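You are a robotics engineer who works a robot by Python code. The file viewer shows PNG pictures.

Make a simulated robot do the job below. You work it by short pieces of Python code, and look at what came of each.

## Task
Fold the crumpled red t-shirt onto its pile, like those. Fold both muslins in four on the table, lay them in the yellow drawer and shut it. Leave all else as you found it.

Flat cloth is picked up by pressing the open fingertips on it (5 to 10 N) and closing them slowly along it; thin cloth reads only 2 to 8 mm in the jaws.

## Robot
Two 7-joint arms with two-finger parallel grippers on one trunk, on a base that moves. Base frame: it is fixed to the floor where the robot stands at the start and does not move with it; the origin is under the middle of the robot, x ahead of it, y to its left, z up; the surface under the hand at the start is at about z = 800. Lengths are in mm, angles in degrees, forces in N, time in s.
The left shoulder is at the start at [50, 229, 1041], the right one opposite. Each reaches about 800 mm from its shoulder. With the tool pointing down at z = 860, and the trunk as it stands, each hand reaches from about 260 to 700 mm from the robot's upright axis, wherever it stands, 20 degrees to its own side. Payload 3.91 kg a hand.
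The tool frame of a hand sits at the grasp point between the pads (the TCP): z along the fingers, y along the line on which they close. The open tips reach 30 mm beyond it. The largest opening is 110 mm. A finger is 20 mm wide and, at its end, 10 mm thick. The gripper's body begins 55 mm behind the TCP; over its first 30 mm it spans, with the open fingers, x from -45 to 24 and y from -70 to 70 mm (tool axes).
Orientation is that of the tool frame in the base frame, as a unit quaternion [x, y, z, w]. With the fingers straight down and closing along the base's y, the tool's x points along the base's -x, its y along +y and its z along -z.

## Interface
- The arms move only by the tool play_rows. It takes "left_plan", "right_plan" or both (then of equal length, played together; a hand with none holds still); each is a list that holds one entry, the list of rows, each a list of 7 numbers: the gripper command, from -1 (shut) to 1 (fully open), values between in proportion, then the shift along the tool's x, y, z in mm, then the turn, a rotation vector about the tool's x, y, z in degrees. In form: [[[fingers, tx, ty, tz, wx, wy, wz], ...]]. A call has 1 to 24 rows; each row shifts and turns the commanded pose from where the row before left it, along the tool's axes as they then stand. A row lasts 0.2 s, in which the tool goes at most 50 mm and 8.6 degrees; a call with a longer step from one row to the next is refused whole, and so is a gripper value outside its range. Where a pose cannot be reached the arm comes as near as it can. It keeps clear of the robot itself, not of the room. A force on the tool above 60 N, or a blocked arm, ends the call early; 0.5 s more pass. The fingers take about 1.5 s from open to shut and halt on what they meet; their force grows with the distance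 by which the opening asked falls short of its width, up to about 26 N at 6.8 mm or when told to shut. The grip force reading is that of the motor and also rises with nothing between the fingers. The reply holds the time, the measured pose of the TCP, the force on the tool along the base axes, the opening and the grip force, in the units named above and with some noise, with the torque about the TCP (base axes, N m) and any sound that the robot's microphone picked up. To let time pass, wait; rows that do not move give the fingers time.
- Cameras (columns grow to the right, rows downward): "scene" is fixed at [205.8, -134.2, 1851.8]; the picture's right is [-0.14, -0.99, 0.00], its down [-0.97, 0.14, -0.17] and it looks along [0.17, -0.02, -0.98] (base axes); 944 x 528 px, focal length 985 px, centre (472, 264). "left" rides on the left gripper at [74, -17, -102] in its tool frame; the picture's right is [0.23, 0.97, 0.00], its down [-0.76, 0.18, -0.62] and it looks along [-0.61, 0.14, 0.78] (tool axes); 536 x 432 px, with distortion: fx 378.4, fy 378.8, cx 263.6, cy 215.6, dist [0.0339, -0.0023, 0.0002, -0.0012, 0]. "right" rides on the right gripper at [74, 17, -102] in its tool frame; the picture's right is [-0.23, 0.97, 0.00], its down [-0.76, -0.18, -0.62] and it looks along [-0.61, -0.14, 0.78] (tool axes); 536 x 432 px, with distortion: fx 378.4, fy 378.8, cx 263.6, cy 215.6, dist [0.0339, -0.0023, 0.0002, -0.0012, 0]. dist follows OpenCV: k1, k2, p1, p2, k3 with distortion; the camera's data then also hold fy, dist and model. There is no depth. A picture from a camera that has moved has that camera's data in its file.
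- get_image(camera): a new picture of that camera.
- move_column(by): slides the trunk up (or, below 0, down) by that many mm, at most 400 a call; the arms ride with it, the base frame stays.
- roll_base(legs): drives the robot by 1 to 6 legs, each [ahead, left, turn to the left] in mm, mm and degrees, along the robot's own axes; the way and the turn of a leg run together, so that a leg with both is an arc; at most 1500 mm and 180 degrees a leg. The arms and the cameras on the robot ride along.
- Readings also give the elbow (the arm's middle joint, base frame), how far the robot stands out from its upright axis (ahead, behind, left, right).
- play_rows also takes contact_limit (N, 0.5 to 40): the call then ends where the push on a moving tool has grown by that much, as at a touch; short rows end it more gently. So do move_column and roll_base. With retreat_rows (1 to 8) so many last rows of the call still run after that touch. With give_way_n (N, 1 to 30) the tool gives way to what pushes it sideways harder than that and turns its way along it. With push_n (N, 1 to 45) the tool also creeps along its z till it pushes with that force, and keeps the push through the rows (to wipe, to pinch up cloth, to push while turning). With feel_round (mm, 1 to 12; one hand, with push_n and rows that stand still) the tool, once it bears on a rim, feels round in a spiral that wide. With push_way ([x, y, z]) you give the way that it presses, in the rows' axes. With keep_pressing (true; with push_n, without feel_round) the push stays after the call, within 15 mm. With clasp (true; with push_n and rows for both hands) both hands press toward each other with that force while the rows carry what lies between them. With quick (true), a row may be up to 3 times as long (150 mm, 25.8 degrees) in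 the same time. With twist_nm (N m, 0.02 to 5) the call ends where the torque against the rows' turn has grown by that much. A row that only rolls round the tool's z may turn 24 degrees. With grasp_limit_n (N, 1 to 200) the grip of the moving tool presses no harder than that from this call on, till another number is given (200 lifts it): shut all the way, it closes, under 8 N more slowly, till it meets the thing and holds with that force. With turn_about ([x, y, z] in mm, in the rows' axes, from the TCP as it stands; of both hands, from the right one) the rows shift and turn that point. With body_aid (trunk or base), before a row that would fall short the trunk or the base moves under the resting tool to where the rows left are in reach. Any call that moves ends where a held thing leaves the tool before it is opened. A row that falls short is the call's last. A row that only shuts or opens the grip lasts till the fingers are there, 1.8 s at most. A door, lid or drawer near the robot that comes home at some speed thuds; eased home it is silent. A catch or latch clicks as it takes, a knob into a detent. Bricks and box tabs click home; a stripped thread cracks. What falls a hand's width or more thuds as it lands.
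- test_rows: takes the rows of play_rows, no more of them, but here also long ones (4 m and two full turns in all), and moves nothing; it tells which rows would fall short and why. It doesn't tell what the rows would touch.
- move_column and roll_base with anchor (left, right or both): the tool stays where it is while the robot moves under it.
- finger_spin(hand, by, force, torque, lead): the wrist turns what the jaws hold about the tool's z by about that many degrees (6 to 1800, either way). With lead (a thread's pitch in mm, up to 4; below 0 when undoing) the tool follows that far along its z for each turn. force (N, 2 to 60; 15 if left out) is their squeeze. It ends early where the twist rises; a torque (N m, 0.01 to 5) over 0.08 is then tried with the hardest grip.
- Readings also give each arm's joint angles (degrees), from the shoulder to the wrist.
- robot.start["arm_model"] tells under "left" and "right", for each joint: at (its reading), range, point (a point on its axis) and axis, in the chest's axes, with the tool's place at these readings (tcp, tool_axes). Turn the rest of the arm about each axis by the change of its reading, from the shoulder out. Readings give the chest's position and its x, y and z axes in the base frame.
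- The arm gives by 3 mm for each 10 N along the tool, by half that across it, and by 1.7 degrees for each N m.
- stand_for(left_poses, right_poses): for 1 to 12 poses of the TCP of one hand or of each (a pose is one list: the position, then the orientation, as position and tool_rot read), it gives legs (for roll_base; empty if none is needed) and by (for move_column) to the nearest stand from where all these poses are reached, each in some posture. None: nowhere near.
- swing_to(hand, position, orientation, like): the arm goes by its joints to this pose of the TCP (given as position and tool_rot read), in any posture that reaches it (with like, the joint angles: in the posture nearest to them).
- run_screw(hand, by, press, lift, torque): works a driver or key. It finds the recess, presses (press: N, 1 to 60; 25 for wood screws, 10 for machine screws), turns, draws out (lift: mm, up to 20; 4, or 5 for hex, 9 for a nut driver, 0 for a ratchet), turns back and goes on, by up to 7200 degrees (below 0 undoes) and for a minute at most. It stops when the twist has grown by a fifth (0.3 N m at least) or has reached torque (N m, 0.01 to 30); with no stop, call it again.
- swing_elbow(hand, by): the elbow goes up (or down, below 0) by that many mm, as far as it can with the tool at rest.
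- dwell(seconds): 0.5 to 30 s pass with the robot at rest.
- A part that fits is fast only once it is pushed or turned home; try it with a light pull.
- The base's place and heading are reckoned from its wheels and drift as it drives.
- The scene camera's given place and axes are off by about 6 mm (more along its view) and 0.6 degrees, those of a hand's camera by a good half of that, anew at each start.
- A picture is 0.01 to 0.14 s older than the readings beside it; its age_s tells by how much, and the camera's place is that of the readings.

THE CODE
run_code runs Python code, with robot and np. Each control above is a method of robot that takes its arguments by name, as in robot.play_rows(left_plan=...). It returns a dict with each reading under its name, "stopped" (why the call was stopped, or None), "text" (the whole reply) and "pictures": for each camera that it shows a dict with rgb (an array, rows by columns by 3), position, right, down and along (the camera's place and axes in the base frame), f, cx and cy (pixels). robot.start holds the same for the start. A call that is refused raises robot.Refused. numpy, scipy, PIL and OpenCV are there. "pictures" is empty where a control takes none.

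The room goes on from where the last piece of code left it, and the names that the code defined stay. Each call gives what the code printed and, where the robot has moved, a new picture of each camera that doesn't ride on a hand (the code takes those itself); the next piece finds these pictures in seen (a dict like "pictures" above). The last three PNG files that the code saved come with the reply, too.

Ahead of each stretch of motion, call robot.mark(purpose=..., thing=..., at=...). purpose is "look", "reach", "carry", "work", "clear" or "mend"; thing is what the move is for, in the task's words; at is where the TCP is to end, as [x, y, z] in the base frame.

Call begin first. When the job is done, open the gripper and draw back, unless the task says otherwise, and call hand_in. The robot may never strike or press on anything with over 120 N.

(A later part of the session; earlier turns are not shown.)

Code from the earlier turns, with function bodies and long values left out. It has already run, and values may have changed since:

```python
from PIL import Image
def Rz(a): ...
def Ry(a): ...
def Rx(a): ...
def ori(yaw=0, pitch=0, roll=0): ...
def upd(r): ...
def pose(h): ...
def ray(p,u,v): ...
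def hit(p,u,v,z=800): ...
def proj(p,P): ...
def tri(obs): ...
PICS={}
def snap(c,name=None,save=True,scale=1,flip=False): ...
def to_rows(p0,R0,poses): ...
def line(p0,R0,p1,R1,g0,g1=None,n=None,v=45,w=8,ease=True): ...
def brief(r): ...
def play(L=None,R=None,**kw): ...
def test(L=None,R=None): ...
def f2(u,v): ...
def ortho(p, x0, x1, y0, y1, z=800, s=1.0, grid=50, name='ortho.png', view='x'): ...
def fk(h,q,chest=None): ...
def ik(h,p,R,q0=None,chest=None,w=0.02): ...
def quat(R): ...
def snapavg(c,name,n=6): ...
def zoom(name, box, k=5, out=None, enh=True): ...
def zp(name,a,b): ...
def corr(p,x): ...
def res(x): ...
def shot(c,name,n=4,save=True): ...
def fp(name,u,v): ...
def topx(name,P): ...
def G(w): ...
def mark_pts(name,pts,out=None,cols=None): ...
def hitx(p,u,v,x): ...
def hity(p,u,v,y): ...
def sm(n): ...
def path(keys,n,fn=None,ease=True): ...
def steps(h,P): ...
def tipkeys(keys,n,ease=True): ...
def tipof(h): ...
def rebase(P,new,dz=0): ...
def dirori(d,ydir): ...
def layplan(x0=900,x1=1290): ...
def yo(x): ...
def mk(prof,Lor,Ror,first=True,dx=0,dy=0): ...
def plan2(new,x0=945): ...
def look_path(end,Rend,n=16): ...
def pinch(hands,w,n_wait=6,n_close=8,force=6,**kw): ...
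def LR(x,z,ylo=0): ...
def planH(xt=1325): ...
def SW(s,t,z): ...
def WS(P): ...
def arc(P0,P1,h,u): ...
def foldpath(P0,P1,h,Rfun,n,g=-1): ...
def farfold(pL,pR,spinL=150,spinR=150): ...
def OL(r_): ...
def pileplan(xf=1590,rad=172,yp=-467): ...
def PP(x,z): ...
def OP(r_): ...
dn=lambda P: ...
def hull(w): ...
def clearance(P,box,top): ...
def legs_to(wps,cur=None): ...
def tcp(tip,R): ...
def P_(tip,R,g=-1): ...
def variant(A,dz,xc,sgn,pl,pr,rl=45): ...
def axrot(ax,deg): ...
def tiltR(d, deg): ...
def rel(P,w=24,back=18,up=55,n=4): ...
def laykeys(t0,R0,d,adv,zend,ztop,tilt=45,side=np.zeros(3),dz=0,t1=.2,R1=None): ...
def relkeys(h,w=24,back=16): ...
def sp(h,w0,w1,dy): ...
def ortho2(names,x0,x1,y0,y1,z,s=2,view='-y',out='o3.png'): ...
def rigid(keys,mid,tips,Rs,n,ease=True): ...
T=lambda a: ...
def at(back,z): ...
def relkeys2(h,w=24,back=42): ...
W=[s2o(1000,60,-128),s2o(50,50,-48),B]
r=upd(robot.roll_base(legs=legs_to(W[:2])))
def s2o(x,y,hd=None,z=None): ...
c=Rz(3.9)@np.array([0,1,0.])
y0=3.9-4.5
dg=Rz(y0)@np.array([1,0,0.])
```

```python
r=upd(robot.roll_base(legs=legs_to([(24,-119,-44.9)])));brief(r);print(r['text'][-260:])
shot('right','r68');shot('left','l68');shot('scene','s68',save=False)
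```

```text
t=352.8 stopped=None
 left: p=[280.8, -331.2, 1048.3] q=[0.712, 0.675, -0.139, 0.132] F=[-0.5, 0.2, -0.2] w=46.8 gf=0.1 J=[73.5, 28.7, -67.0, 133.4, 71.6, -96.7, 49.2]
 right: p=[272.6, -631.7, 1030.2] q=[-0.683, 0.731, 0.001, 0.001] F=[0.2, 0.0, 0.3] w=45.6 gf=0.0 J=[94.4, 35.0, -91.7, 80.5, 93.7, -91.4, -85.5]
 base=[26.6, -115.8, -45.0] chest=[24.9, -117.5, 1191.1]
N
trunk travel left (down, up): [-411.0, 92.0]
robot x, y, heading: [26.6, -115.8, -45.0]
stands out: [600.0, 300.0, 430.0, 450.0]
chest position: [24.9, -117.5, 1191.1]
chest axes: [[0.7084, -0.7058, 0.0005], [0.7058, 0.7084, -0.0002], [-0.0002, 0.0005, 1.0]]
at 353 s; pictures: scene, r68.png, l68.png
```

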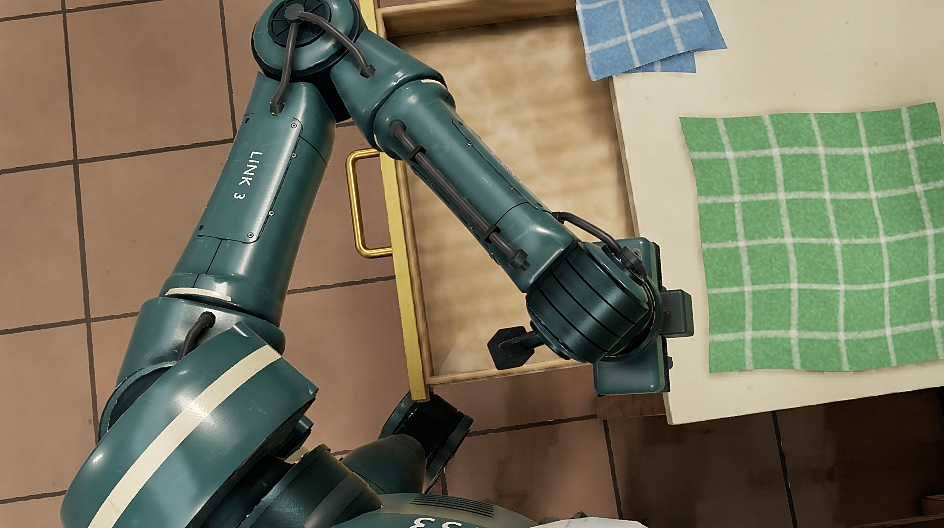

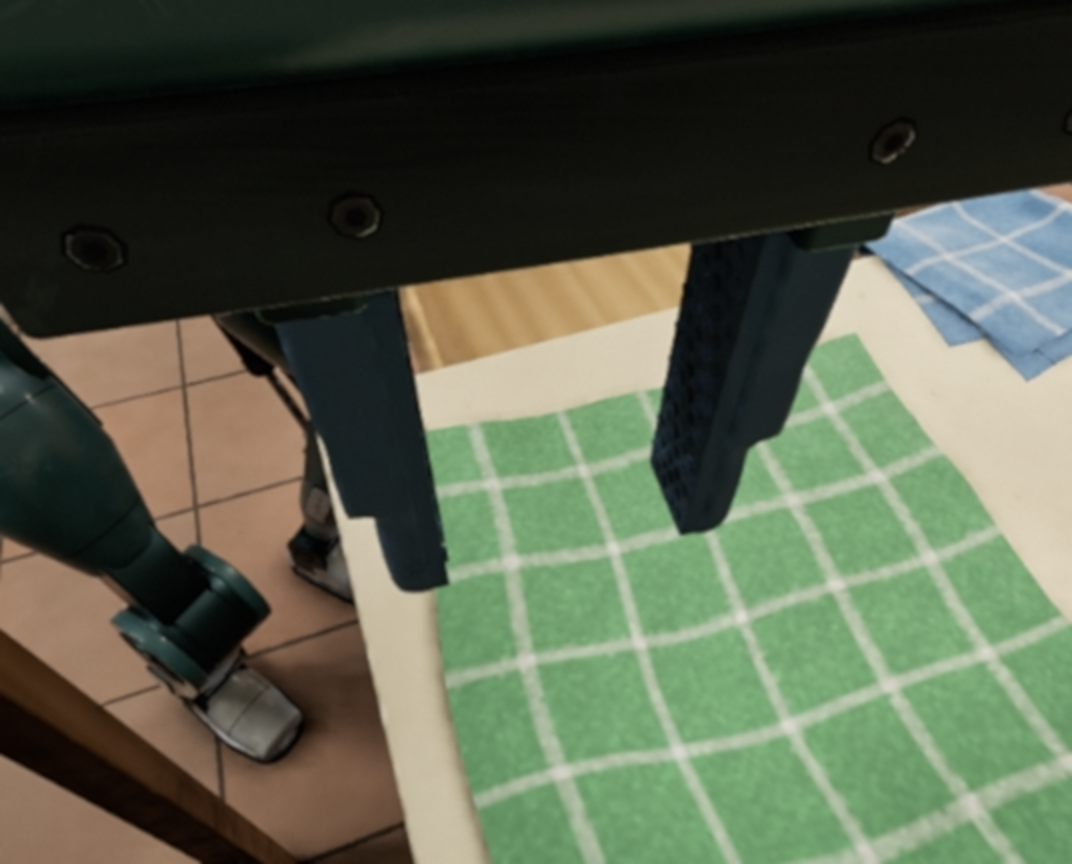

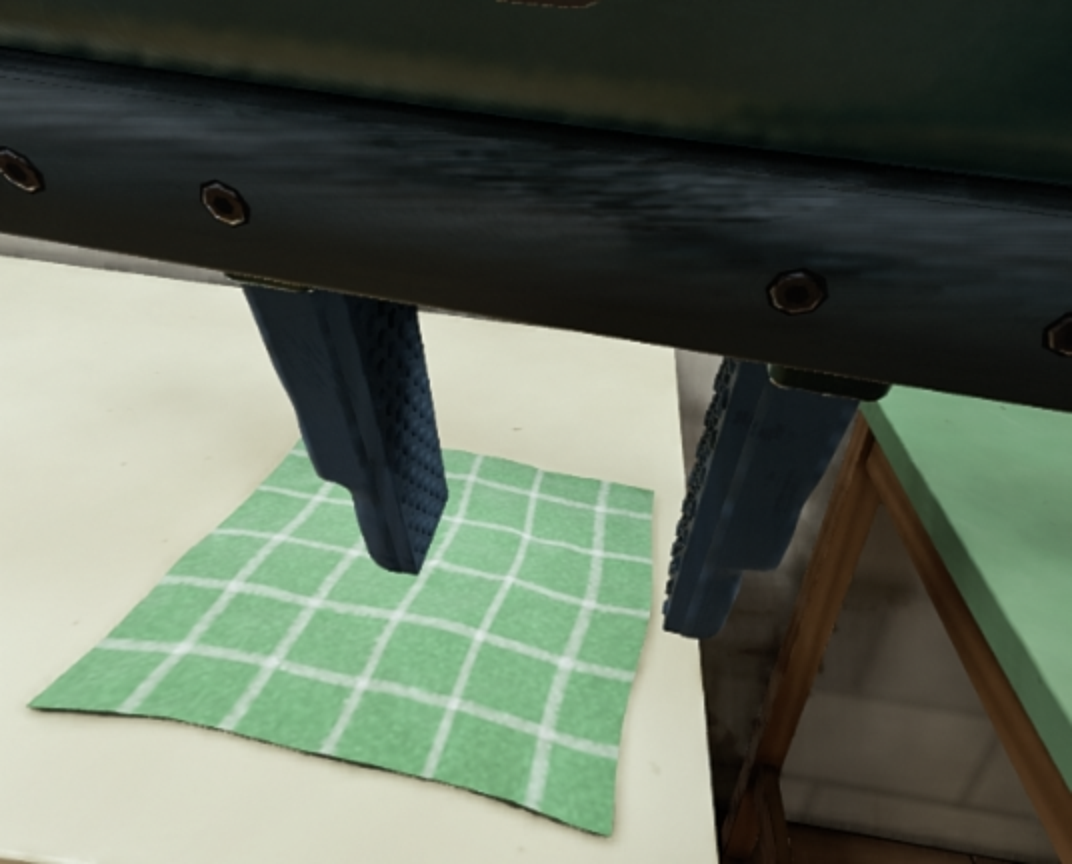

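```python
print(r['text'][:300]);print({k:v for k,v in r.items() if k not in('text','pictures') and not k.startswith(('left','right'))})
ims=[np.array(Image.fromarray(PICS[n]['rgb']).crop((320,330,500,520)).resize((720,760),Image.BICUBIC)) for n in('s67','s68')]
Image.fromarray(np.hstack(ims)).save('z.png')
for n in('s51','s66','s67','s68'):
    row=PICS[n]['rgb'][370].astype(int);yel=np.where((row[:,0]>170)&(row[:,1]>160)&(row[:,2]<125)&(np.abs(row[:,0]-row[:,1])<22))[0];print(n,yel[(yel>380)&(yel<440)])
```

```text
t: 352.8
left_position: [280.8, -331.2, 1048.3]
left_tool_rot: [0.712, 0.675, -0.139, 0.132]
left_wrist_force: [-0.5, 0.2, -0.2]
left_moment: [-0.07, -0.07, 0.02]
left_width: 46.8
left_finger_force: 0.1
left_joint angles: [73.5, 28.7, -67.0, 133.4, 71.6, -96.7, 49.2]
left_elbow: [507.8, -88.9, 1119.
{'stopped': None, 't': 352.8, 'the trunk leant on something, up to 11 N': '', 'trunk travel left (down, up)': [-411.0, 92.0], 'robot x, y, heading': [26.6, -115.8, -45.0], 'stands out': [600.0, 300.0, 430.0, 450.0], 'chest position': [24.9, -117.5, 1191.1], 'chest axes': [[0.7084, -0.7058, 0.0005], [0.7058, 0.7084, -0.0002], [-0.0002, 0.0005, 1.0]]}
s51 [405 406 407 408 409 410 411 412 413 414 415 416]
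s66 [405 406 407 408 409 410 411 412 413 414 415 416]
s67 [406 407 408 409 410 411 412 413 414 415 416 417]
s68 []
at 353 s; pictures: z.png
```

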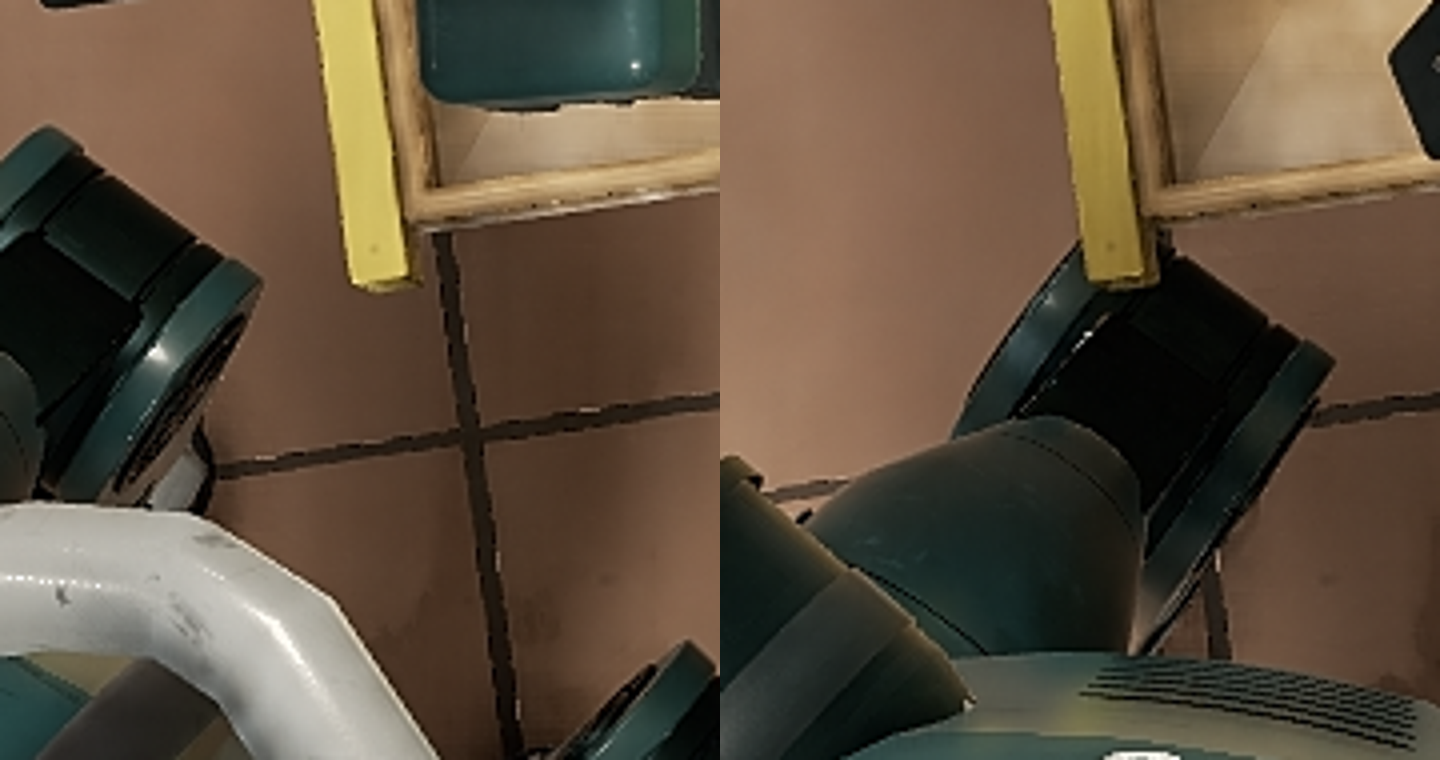

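```python
def brief(r):
    s=f"t={r.get('t')} stopped={r.get('stopped')}"
    for h in('left','right'):
        s+=f"\n {h}: p={r[h+'_position']} F={r[h+'_wrist_force']} w={r[h+'_width']} gf={r[h+'_finger_force']} J={r[h+'_joint angles']}"
    s+=f"\n base={r['robot x, y, heading']} chest={r['chest position']}"
    known=('stopped','t','trunk travel left (down, up)','robot x, y, heading','stands out','chest position','chest axes','text','pictures')
    ex={k:v for k,v in r.items() if k not in known and not any(k.startswith(h+x) for h in('left','right') for x in('_position','_tool_rot','_wrist_force','_moment','_width','_finger_force','_joint angles','_elbow',' joints allow'))}
    print(s,ex if ex else '')
robot.mark(purpose='mend',thing='yellow drawer',at=[257,-616,1030])
r=upd(robot.roll_base(legs=[[-22,0,0]]));brief(r)
shot('right','r69');shot('left','l69');shot('scene','s69',save=False)
ortho2(['r69','l69'],170,600,-780,-360,801,1.8)
```

```text
t=353.9 stopped=None
 left: p=[264.9, -315.7, 1048.3] F=[-0.4, 0.2, -0.1] w=46.8 gf=0.1 J=[73.5, 28.7, -67.0, 133.4, 71.6, -96.7, 49.2]
 right: p=[256.5, -616.4, 1030.2] F=[-0.2, 0.2, 0.2] w=45.6 gf=0.1 J=[94.4, 35.0, -91.7, 80.5, 93.7, -91.4, -85.5]
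 base=[12.9, -103.1, -44.9] chest=[9.0, -102.0, 1191.2] {'the trunk leant on something, up to 11 N': ''}
at 354 s; pictures: scene, r69.png, l69.png, o3.png
```

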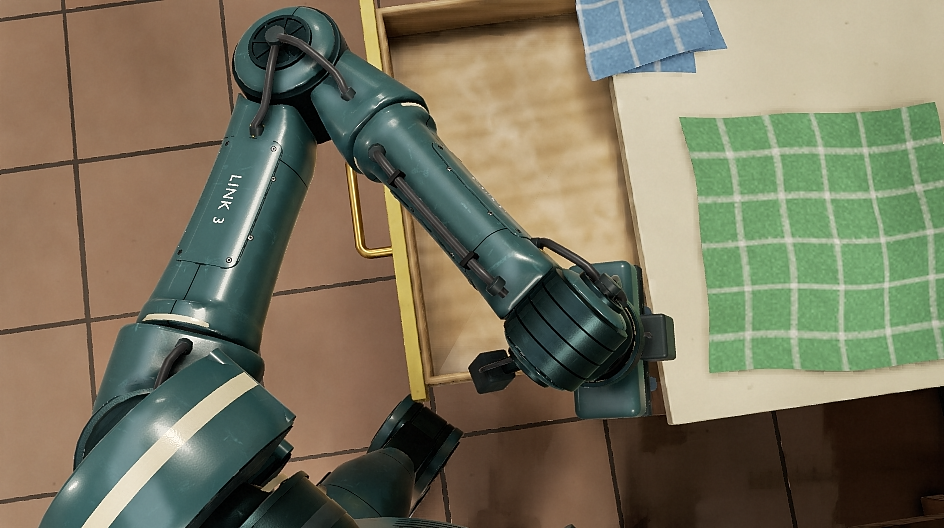

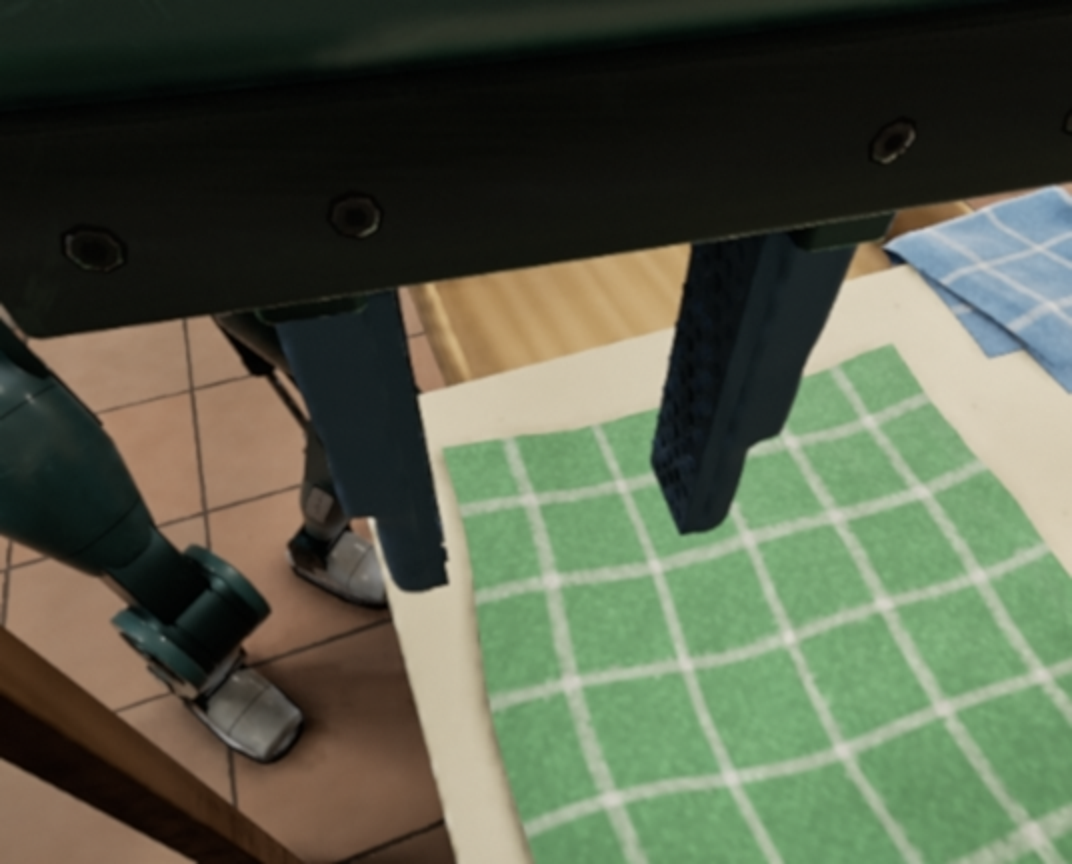

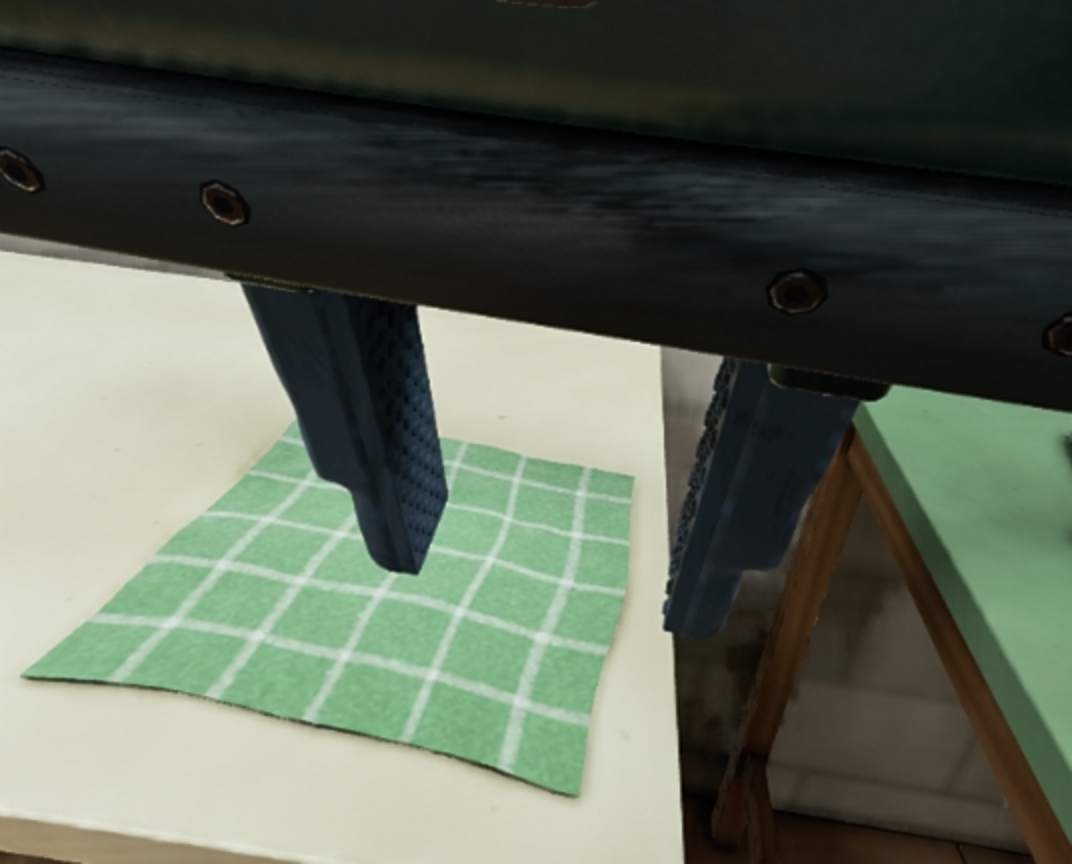

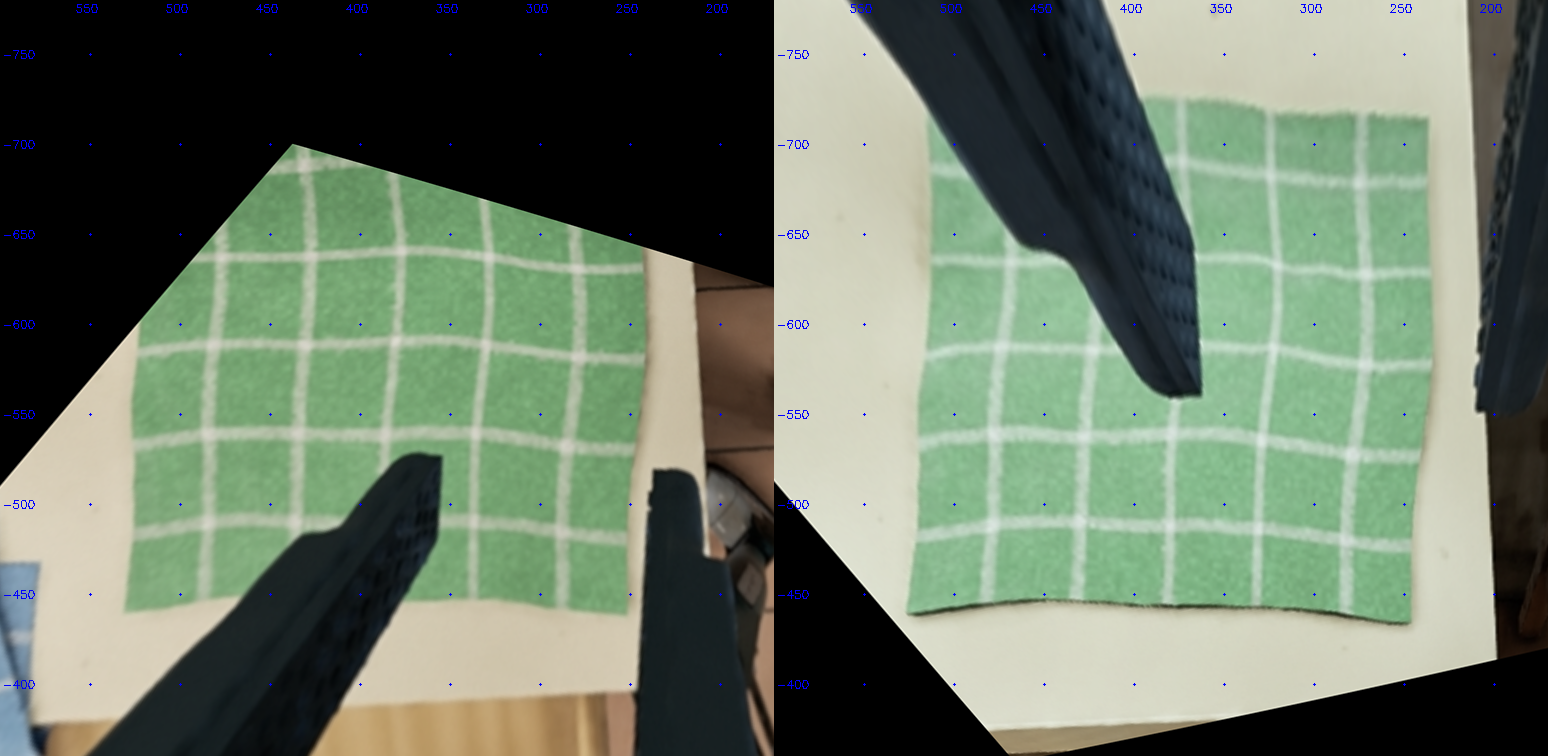

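```python
y0=-1.5;dg=Rz(y0)@np.array([1,0,0.]);cg=Rz(y0)@np.array([0,1,0.])
for pl,pr in((0,-24),(12,-24),(20,-28)):
    VL,VR=ori(y0-90,pl),ori(y0+90,pr)
    WL,WR=ori(y0+180,2),ori(y0,28)
    xc=262
    L=[P_([391,-464,900],VL),P_([391,-464,802],VL),P_([391,-464,940],VL),P_([xc+135,-404,938],tiltR(dg,9)@VL),P_([xc,-404,816],tiltR(dg,45)@VL),P_([xc-15,-404,850],tiltR(dg,42)@VL),
       P_([xc+110,-520,925],ori(y0-150,2)),P_([xc+98,-522,803],WL),P_([xc+98,-522,945],WL),P_([410,-522,938],tiltR(-c,14)@WL),P_([430,-380,815],tiltR(-c,52)@WL),P_([430,-345,845],tiltR(-c,52)@WL)]
    R=[P_([390,-710,900],VR),P_([390,-712,806],VR),P_([390,-712,944],VR),P_([xc+134,-652,942],tiltR(dg,9)@VR),P_([xc-1,-652,820],tiltR(dg,45)@VR),P_([xc-16,-652,855],tiltR(dg,42)@VR),
       P_([xc-10,-525,925],ori(y0+20,25)),P_([xc+28,-522,806],WR),P_([xc+28,-522,948],WR),P_([340,-522,938],tiltR(-c,14)@WR),P_([360,-385,815],tiltR(-c,52)@WR),P_([360,-350,845],tiltR(-c,52)@WR)]
    print(pl,pr,test(L,R)[:600])
```

```text
0 -24 right hand would fall short: row 2, 3 (row 2: the arm is stretched; short by 76.0 mm and 0.0 degrees; another posture of the arm reaches the last pose; with body_aid the robot looks for a place from which the rows are in reach)
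12 -24 right hand would fall short: row 2, 3 (row 2: the arm is stretched; short by 76.0 mm and 0.0 degrees; another posture of the arm reaches the last pose; with body_aid the robot looks for a place from which the rows are in reach)
20 -28 right hand would fall short: row 2, 3 (row 2: the arm is stretched; short by 50.0 mm and 0.0 degrees; another posture of the arm reaches the last pose; with body_aid the robot looks for a place from which the rows are in reach)
at 354 s; pictures: scene
```

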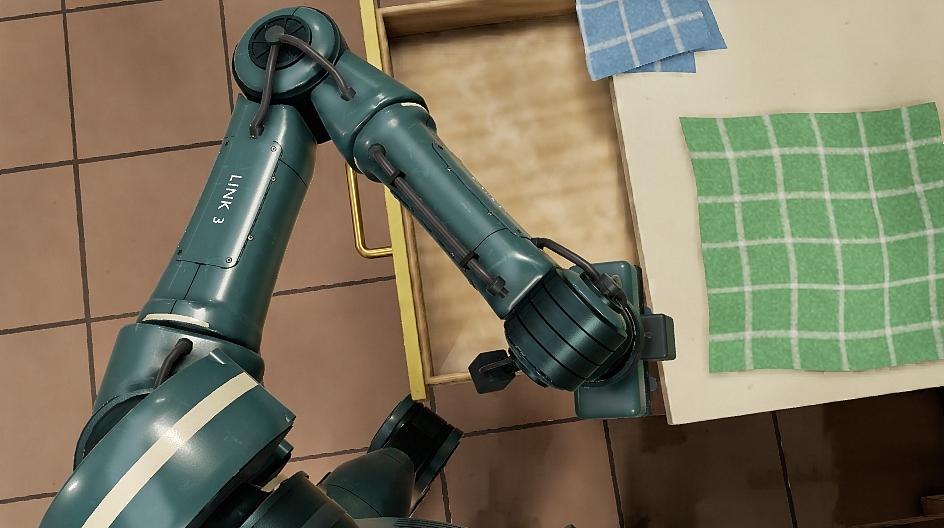

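```python
for u,v in[(0,628),(300,860),(0,690),(250,862),(0,755),(190,864)]:
    print([hitx(*fp('r69',u,v),x).round().tolist() for x in(-15,-40,-65)])
print('back leg',[hit(*fp('l69',u,v),0).round().tolist() for u,v in[(715,838),(745,845)]],[hit(*fp('l69',u,v),780).round().tolist() for u,v in[(860,405),(1072,790)]])
print('toe',hit(*fp('r69',300,722),20).round(),hit(*fp('r69',265,762),20).round(),hit(*fp('r69',190,705),20).round())
VL,VR=ori(y0-90,10),ori(y0+90,-26)
L=[P_([391,-464,900],VL),P_([391,-464,802],VL),P_([391,-464,940],VL),P_([xc+135,-404,938],tiltR(dg,9)@VL),P_([xc,-404,816],tiltR(dg,45)@VL),P_([xc-15,-404,850],tiltR(dg,42)@VL),
       P_([xc+110,-520,925],ori(y0-150,2)),P_([xc+98,-522,803],WL),P_([xc+98,-522,945],WL),P_([410,-522,938],tiltR(-c,14)@WL),P_([430,-380,815],tiltR(-c,52)@WL),P_([430,-345,845],tiltR(-c,52)@WL)]
R=[P_([390,-710,900],VR),P_([390,-712,806],VR),P_([390,-712,944],VR),P_([xc+134,-652,942],tiltR(dg,9)@VR),P_([xc-1,-652,820],tiltR(dg,45)@VR),P_([xc-16,-652,855],tiltR(dg,42)@VR),
       P_([xc-10,-525,925],ori(y0+20,25)),P_([xc+28,-522,806],WR),P_([xc+28,-522,948],WR),P_([340,-522,938],tiltR(-c,14)@WR),P_([360,-385,815],tiltR(-c,52)@WR),P_([360,-350,845],tiltR(-c,52)@WR)]
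for Bn in[(13,-103,-38),(8,-130,-38),(5,-140,-37),(5,-140,-40)]:
    print(Bn,test(rebase(L,Bn),rebase(R,Bn))[:300])
```

```text
[[-15.0, -422.0, 710.0], [-40.0, -394.0, 668.0], [-65.0, -367.0, 625.0]]
[[-15.0, -428.0, 13.0], [-40.0, -401.0, -100.0], [-65.0, -374.0, -214.0]]
[[-15.0, -456.0, 702.0], [-40.0, -432.0, 658.0], [-65.0, -408.0, 615.0]]
[[-15.0, -468.0, 236.0], [-40.0, -445.0, 145.0], [-65.0, -422.0, 54.0]]
[[-15.0, -490.0, 693.0], [-40.0, -469.0, 649.0], [-65.0, -448.0, 604.0]]
[[-15.0, -498.0, 408.0], [-40.0, -478.0, 335.0], [-65.0, -458.0, 261.0]]
back leg [[8.0, -986.0, 0.0], [-38.0, -986.0, 0.0]] [[13.0, -958.0, 780.0], [-6.0, -514.0, 780.0]]
toe [   3. -255.   20.] [ -48. -296.   20.] [-146. -184.   20.]
(13, -103, -38) left hand would fall short: row 8 (row 8: joint 2 at its end (1 is at the shoulder); short by 41.0 mm and 10.0 degrees; another posture of the arm reaches the last pose; with body_aid the robot looks for a place from which the rows are in reach)
(8, -130, -38) every row is in reach
(5, -140, -37) every row is in reach
(5, -140, -40) every row is in reach
at 354 s; pictures: scene
```

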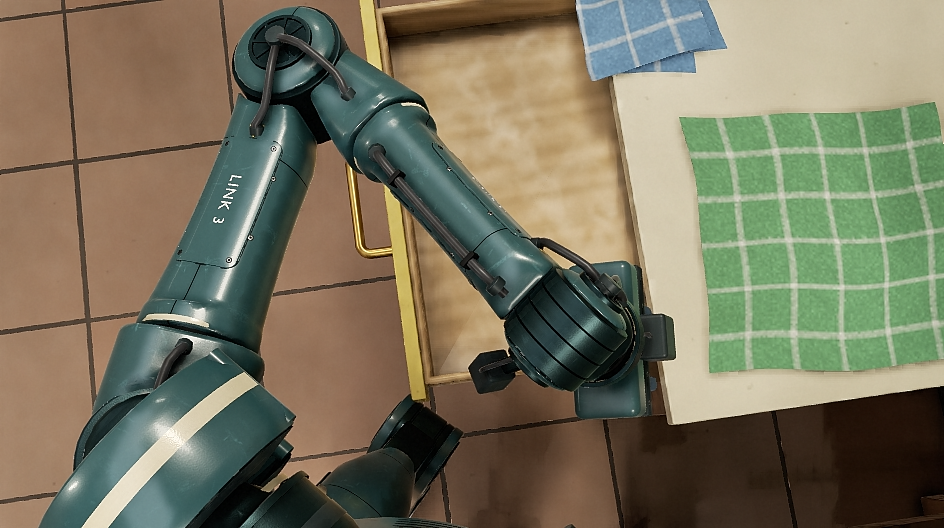

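```python
robot.mark(purpose='reach',thing='green muslin',at=[288,-630,1030])
r=upd(robot.roll_base(legs=legs_to([(3,-140,-39.5)])));brief(r)
shot('right','r70',save=False);shot('left','l70',save=False);shot('scene','s70',save=False)
ortho2(['r70','l70'],170,600,-780,-360,801,1.8)
print(test(L,R)[:300])
```

```text
t=356.6 stopped=stopped in leg 1: the robot was blocked (the scanner: something stands in the base's way); the commanded pose is now the measured one
 left: p=[269.9, -321.4, 1048.0] F=[-0.5, 0.0, -0.3] w=46.8 gf=0.0 J=[73.5, 28.7, -67.0, 133.4, 71.6, -96.7, 49.2]
 right: p=[276.1, -622.2, 1030.0] F=[0.1, 0.1, 0.3] w=45.6 gf=0.0 J=[94.4, 35.0, -91.7, 80.5, 93.7, -91.4, -85.5]
 base=[7.4, -119.9, -42.0] chest=[4.4, -120.2, 1191.3] {'stops so far': 1, 'stopped in leg 1': "the robot was blocked (the scanner: something stands in the base's way); the commanded pose is now the measured one"}
every row is in reach
at 357 s; pictures: scene, o3.png
```

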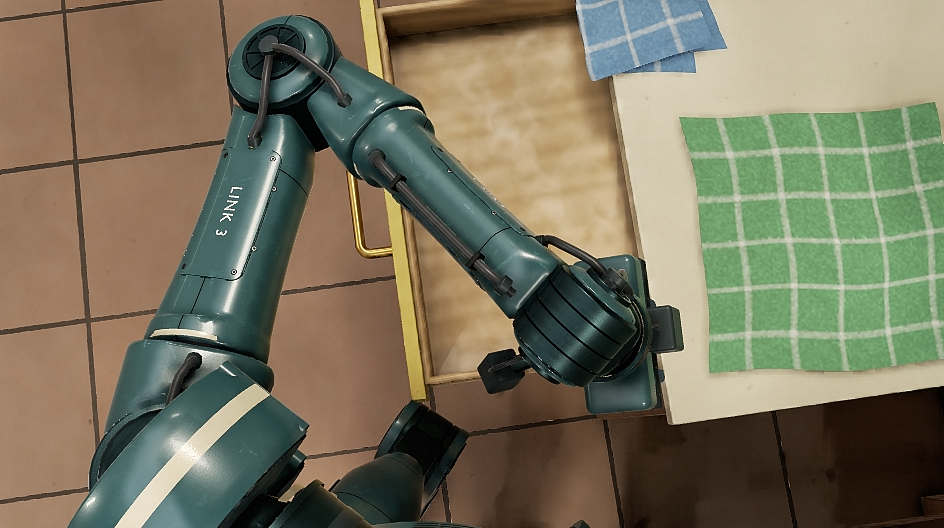

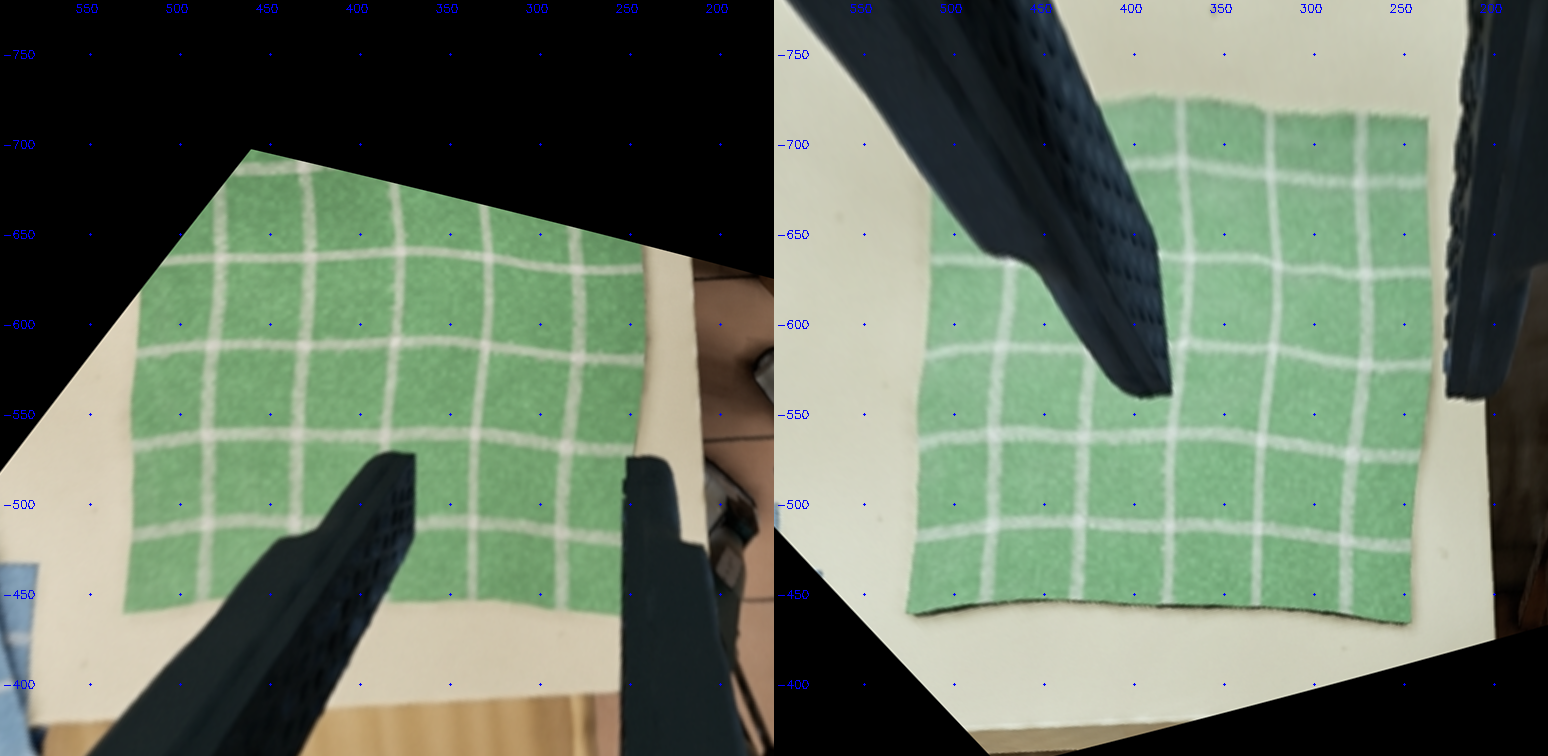

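```python
VL,VR=ori(y0-90,6),ori(y0+90,-26)
pL=np.array([391.5,-463,809]);pR=np.array([390,-708,813]);g=G(46)
Lk=[(0,tipof('left'),pose('left')[1],g),(.68,pL+[-8,10,55],VL,g),(1,pL,VL,g)]
Rk=[(0,tipof('right'),pose('right')[1],g),(.68,pR+[-12,22,50],VR,g),(1,pR,VR,g)]
L=tipkeys(Lk,11);R=tipkeys(Rk,11)
print(steps('left',L),steps('right',R));t=test(L+[P_(pL+[0,0,-8],VL)],R+[P_(pR+[0,-5,-9],VR)]);print(t)
if 'every row' in t:
    robot.mark(purpose='reach',thing='green muslin',at=list(R[-1][0].round()))
    r=play(L,R);brief(r)
    shot('right','r71');shot('left','l71')
    ortho2(['r71','l71'],230,550,-780,-400,801,2.2)
```

```text
(np.float64(43.6), np.float64(2.5)) (np.float64(32.0), np.float64(4.1))
right hand would fall short: row 12 (row 12: the arm is stretched; short by 4.0 mm and 0.0 degrees; the last pose is in reach with the trunk moved by -50.0 mm; with body_aid the robot looks for a place from which the rows are in reach)
at 357 s; pictures: scene
```

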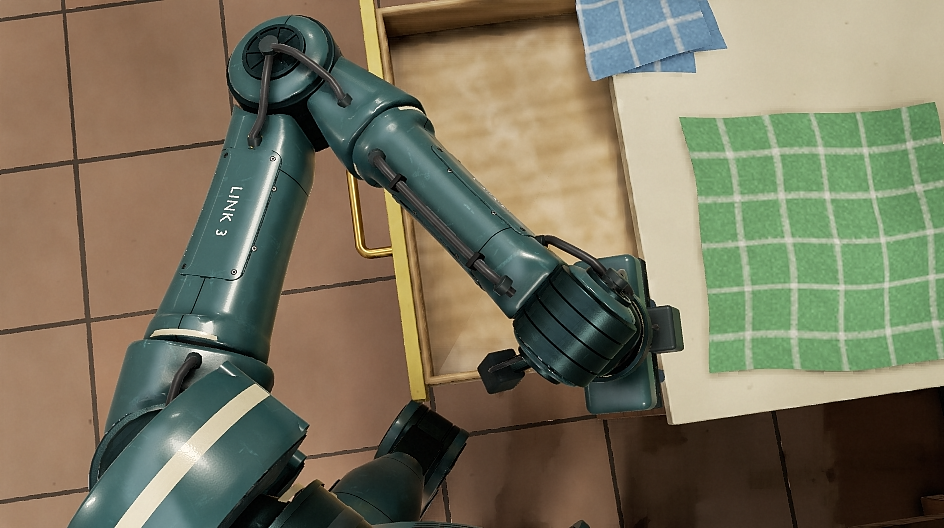

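```python
ok=None
for pr,yy in((-29,-706),(-32,-706),(-32,-703)):
    VR=ori(y0+90,pr);pR=np.array([389.5,yy,813.5])
    Rk=[(0,tipof('right'),pose('right')[1],g),(.68,pR+[-12,24,50],VR,g),(1,pR,VR,g)]
    R=tipkeys(Rk,11)
    t=test(L,R+[P_(pR+VR[:,2]*12,VR)]);print(pr,yy,t[:120])
    if 'every row' in t: ok=1;break
if ok:
    robot.mark(purpose='reach',thing='green muslin',at=list(R[-1][0].round()))
    r=play(L,R);brief(r)
    shot('right','r71');shot('left','l71')
    ortho2(['r71','l71'],230,550,-780,-400,801,2.2)
```

```text
-29 -706 every row is in reach
t=359.3 stopped=None
 left: p=[391.7, -459.5, 839.0] F=[-0.8, -0.1, -0.2] w=46.8 gf=0.0 J=[64.1, 10.9, -80.1, 70.3, 63.5, -79.5, 9.1]
 right: p=[389.4, -691.2, 840.3] F=[0.0, 0.1, 0.5] w=45.6 gf=0.2 J=[75.4, -0.7, -106.5, 26.0, 66.9, -65.9, -91.4]
 base=[7.4, -119.9, -42.0] chest=[4.3, -120.2, 1190.9] {'stops so far': 1}
at 359 s; pictures: scene, r71.png, l71.png, o3.png
```

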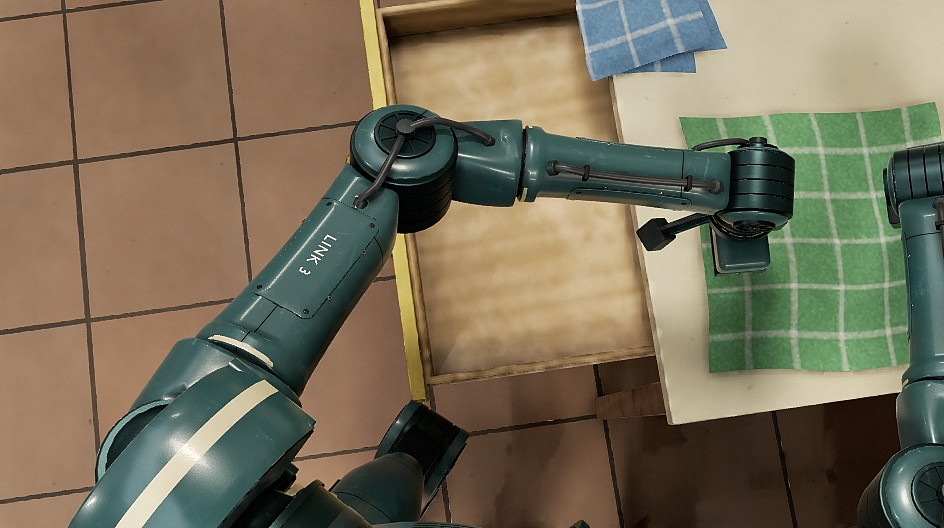

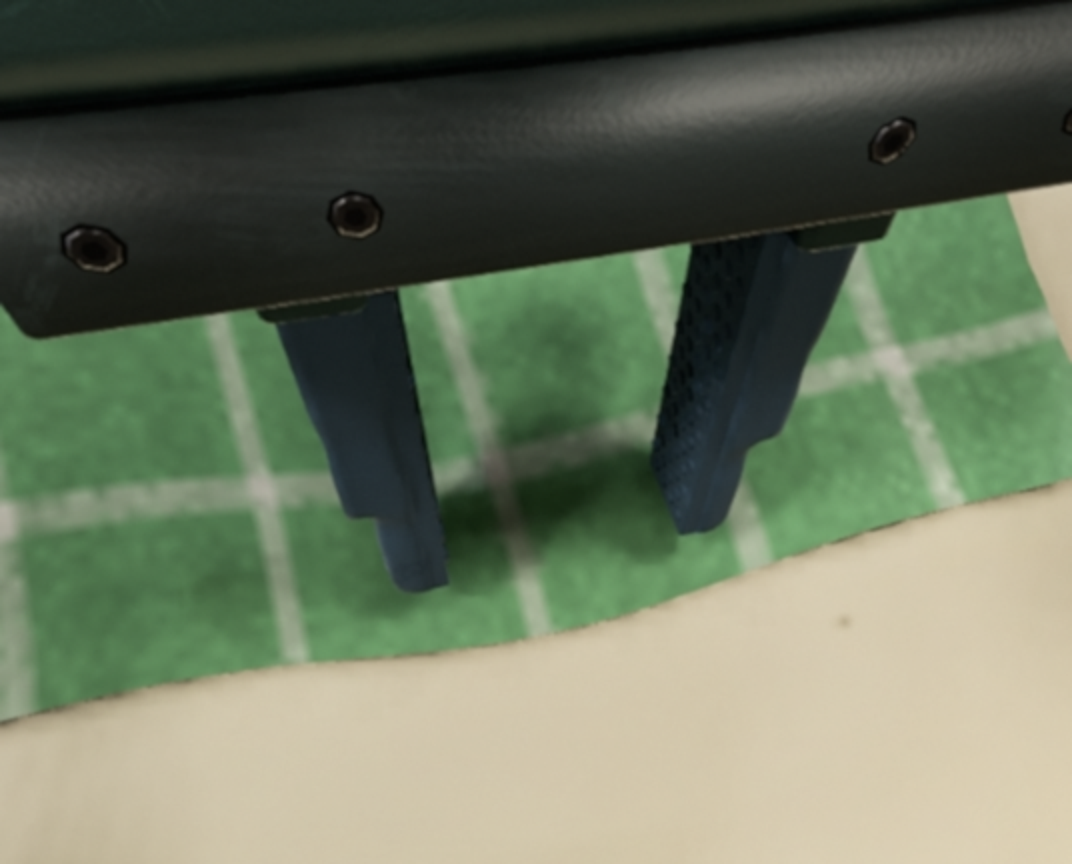

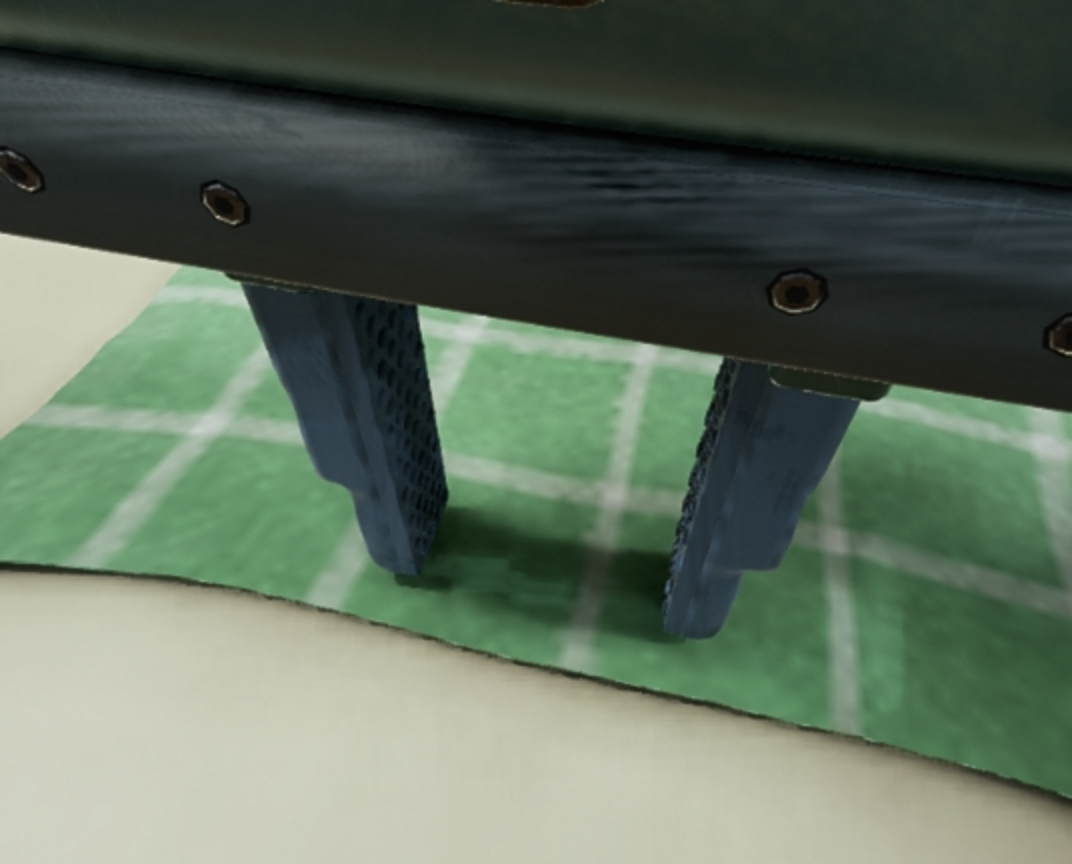

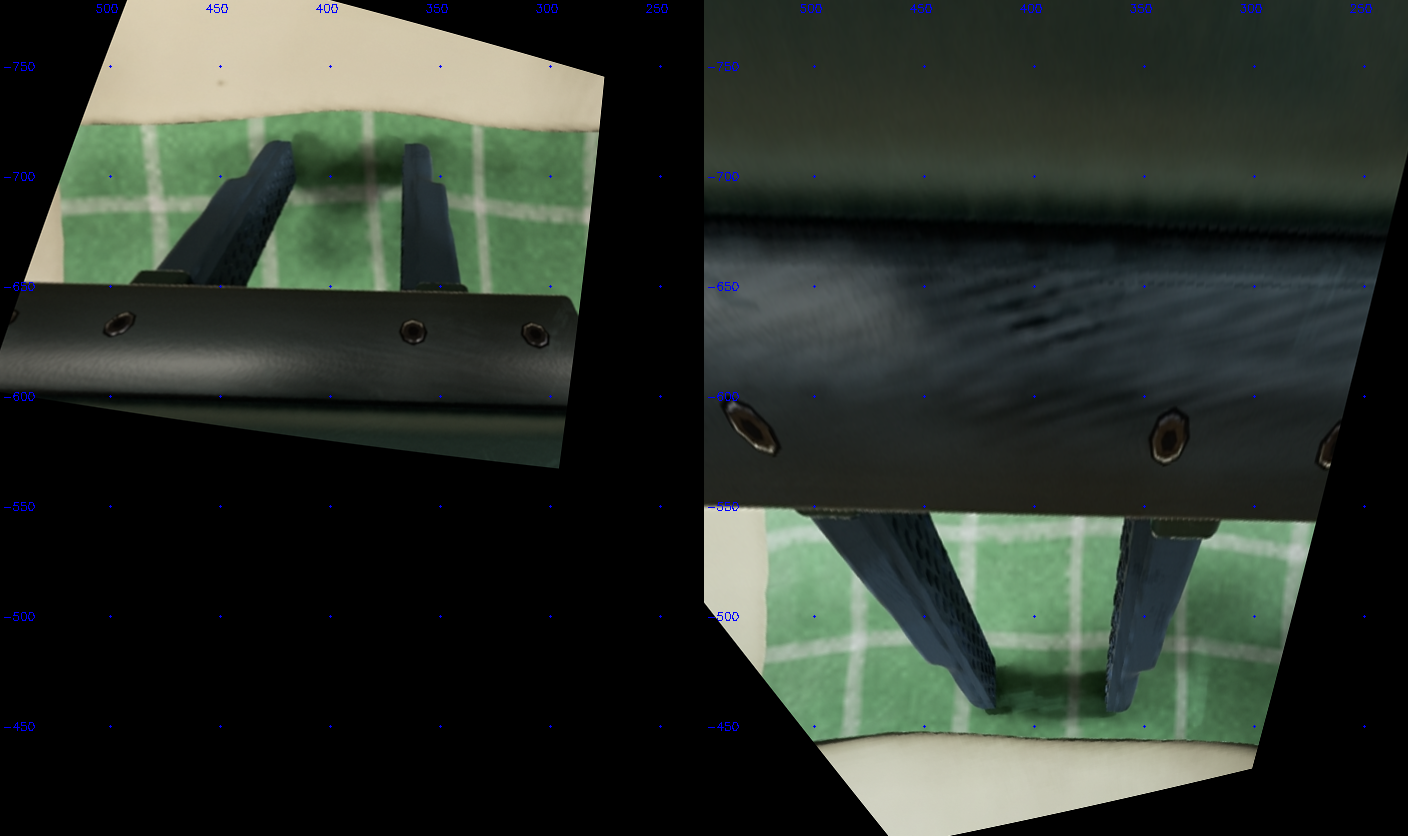

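```python
robot.mark(purpose='work',thing='green muslin',at=[389,-695,970])
r=pinch(['left','right'],46,n_wait=5,n_close=7,force=7);brief(r)
tl,tr=tipof('left'),tipof('right');print(tl,tr)
if min(r['left_width'],r['right_width'])>0.5:
    L=[(*pose('left'),-1)]+tipkeys([(0,tl,pose('left')[1],-1),(1,[tl[0],tl[1]-1.5,946],VL,-1)],8)
    R=[(*pose('right'),-1)]+tipkeys([(0,tr,pose('right')[1],-1),(1,[tr[0],tr[1]+1,946+tr[2]-tl[2]],VR,-1)],8)
    r=play(L,R);brief(r)
shot('right','r72');shot('left','l72')
```

```text
t=362.8 stopped=stopped in row 11 (right hand): the held thing left the tool; the commanded pose is now the measured one
 left: p=[390.8, -462.6, 832.7] F=[-0.3, -0.5, 1.3] w=6.3 gf=0.0 J=[63.6, 9.9, -80.1, 68.6, 63.1, -78.9, 8.3]
 right: p=[391.0, -696.9, 833.9] F=[0.4, 0.5, 2.4] w=5.9 gf=0.5 J=[73.8, -3.4, -105.6, 19.2, 66.9, -63.7, -94.7]
 base=[7.4, -119.9, -42.0] chest=[4.3, -119.7, 1190.6] {'left_mean force': [-0.77, -0.17, 5.42], 'right_mean force': [-0.01, 0.72, 5.57], 'stops so far': 1, 'stopped in row 11 (right hand)': 'the held thing left the tool; the commanded pose is now the measured one'}
[ 390.8 -465.8  802.9] [ 390.8 -711.7  807.8]
t=365.5 stopped=None
 left: p=[391.3, -464.6, 975.6] F=[-0.7, -0.2, -0.3] w=2.1 gf=24.0 J=[75.5, 11.5, -73.3, 77.0, 71.8, -94.1, 12.4]
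 right: p=[390.9, -696.4, 976.1] F=[0.1, 0.0, 0.2] w=1.9 gf=25.5 J=[89.9, 8.0, -102.8, 44.0, 70.0, -79.5, -90.5]
 base=[7.4, -119.9, -42.0] chest=[4.5, -120.1, 1190.8] {'stops so far': 1}
at 366 s; pictures: scene, r72.png, l72.png
```

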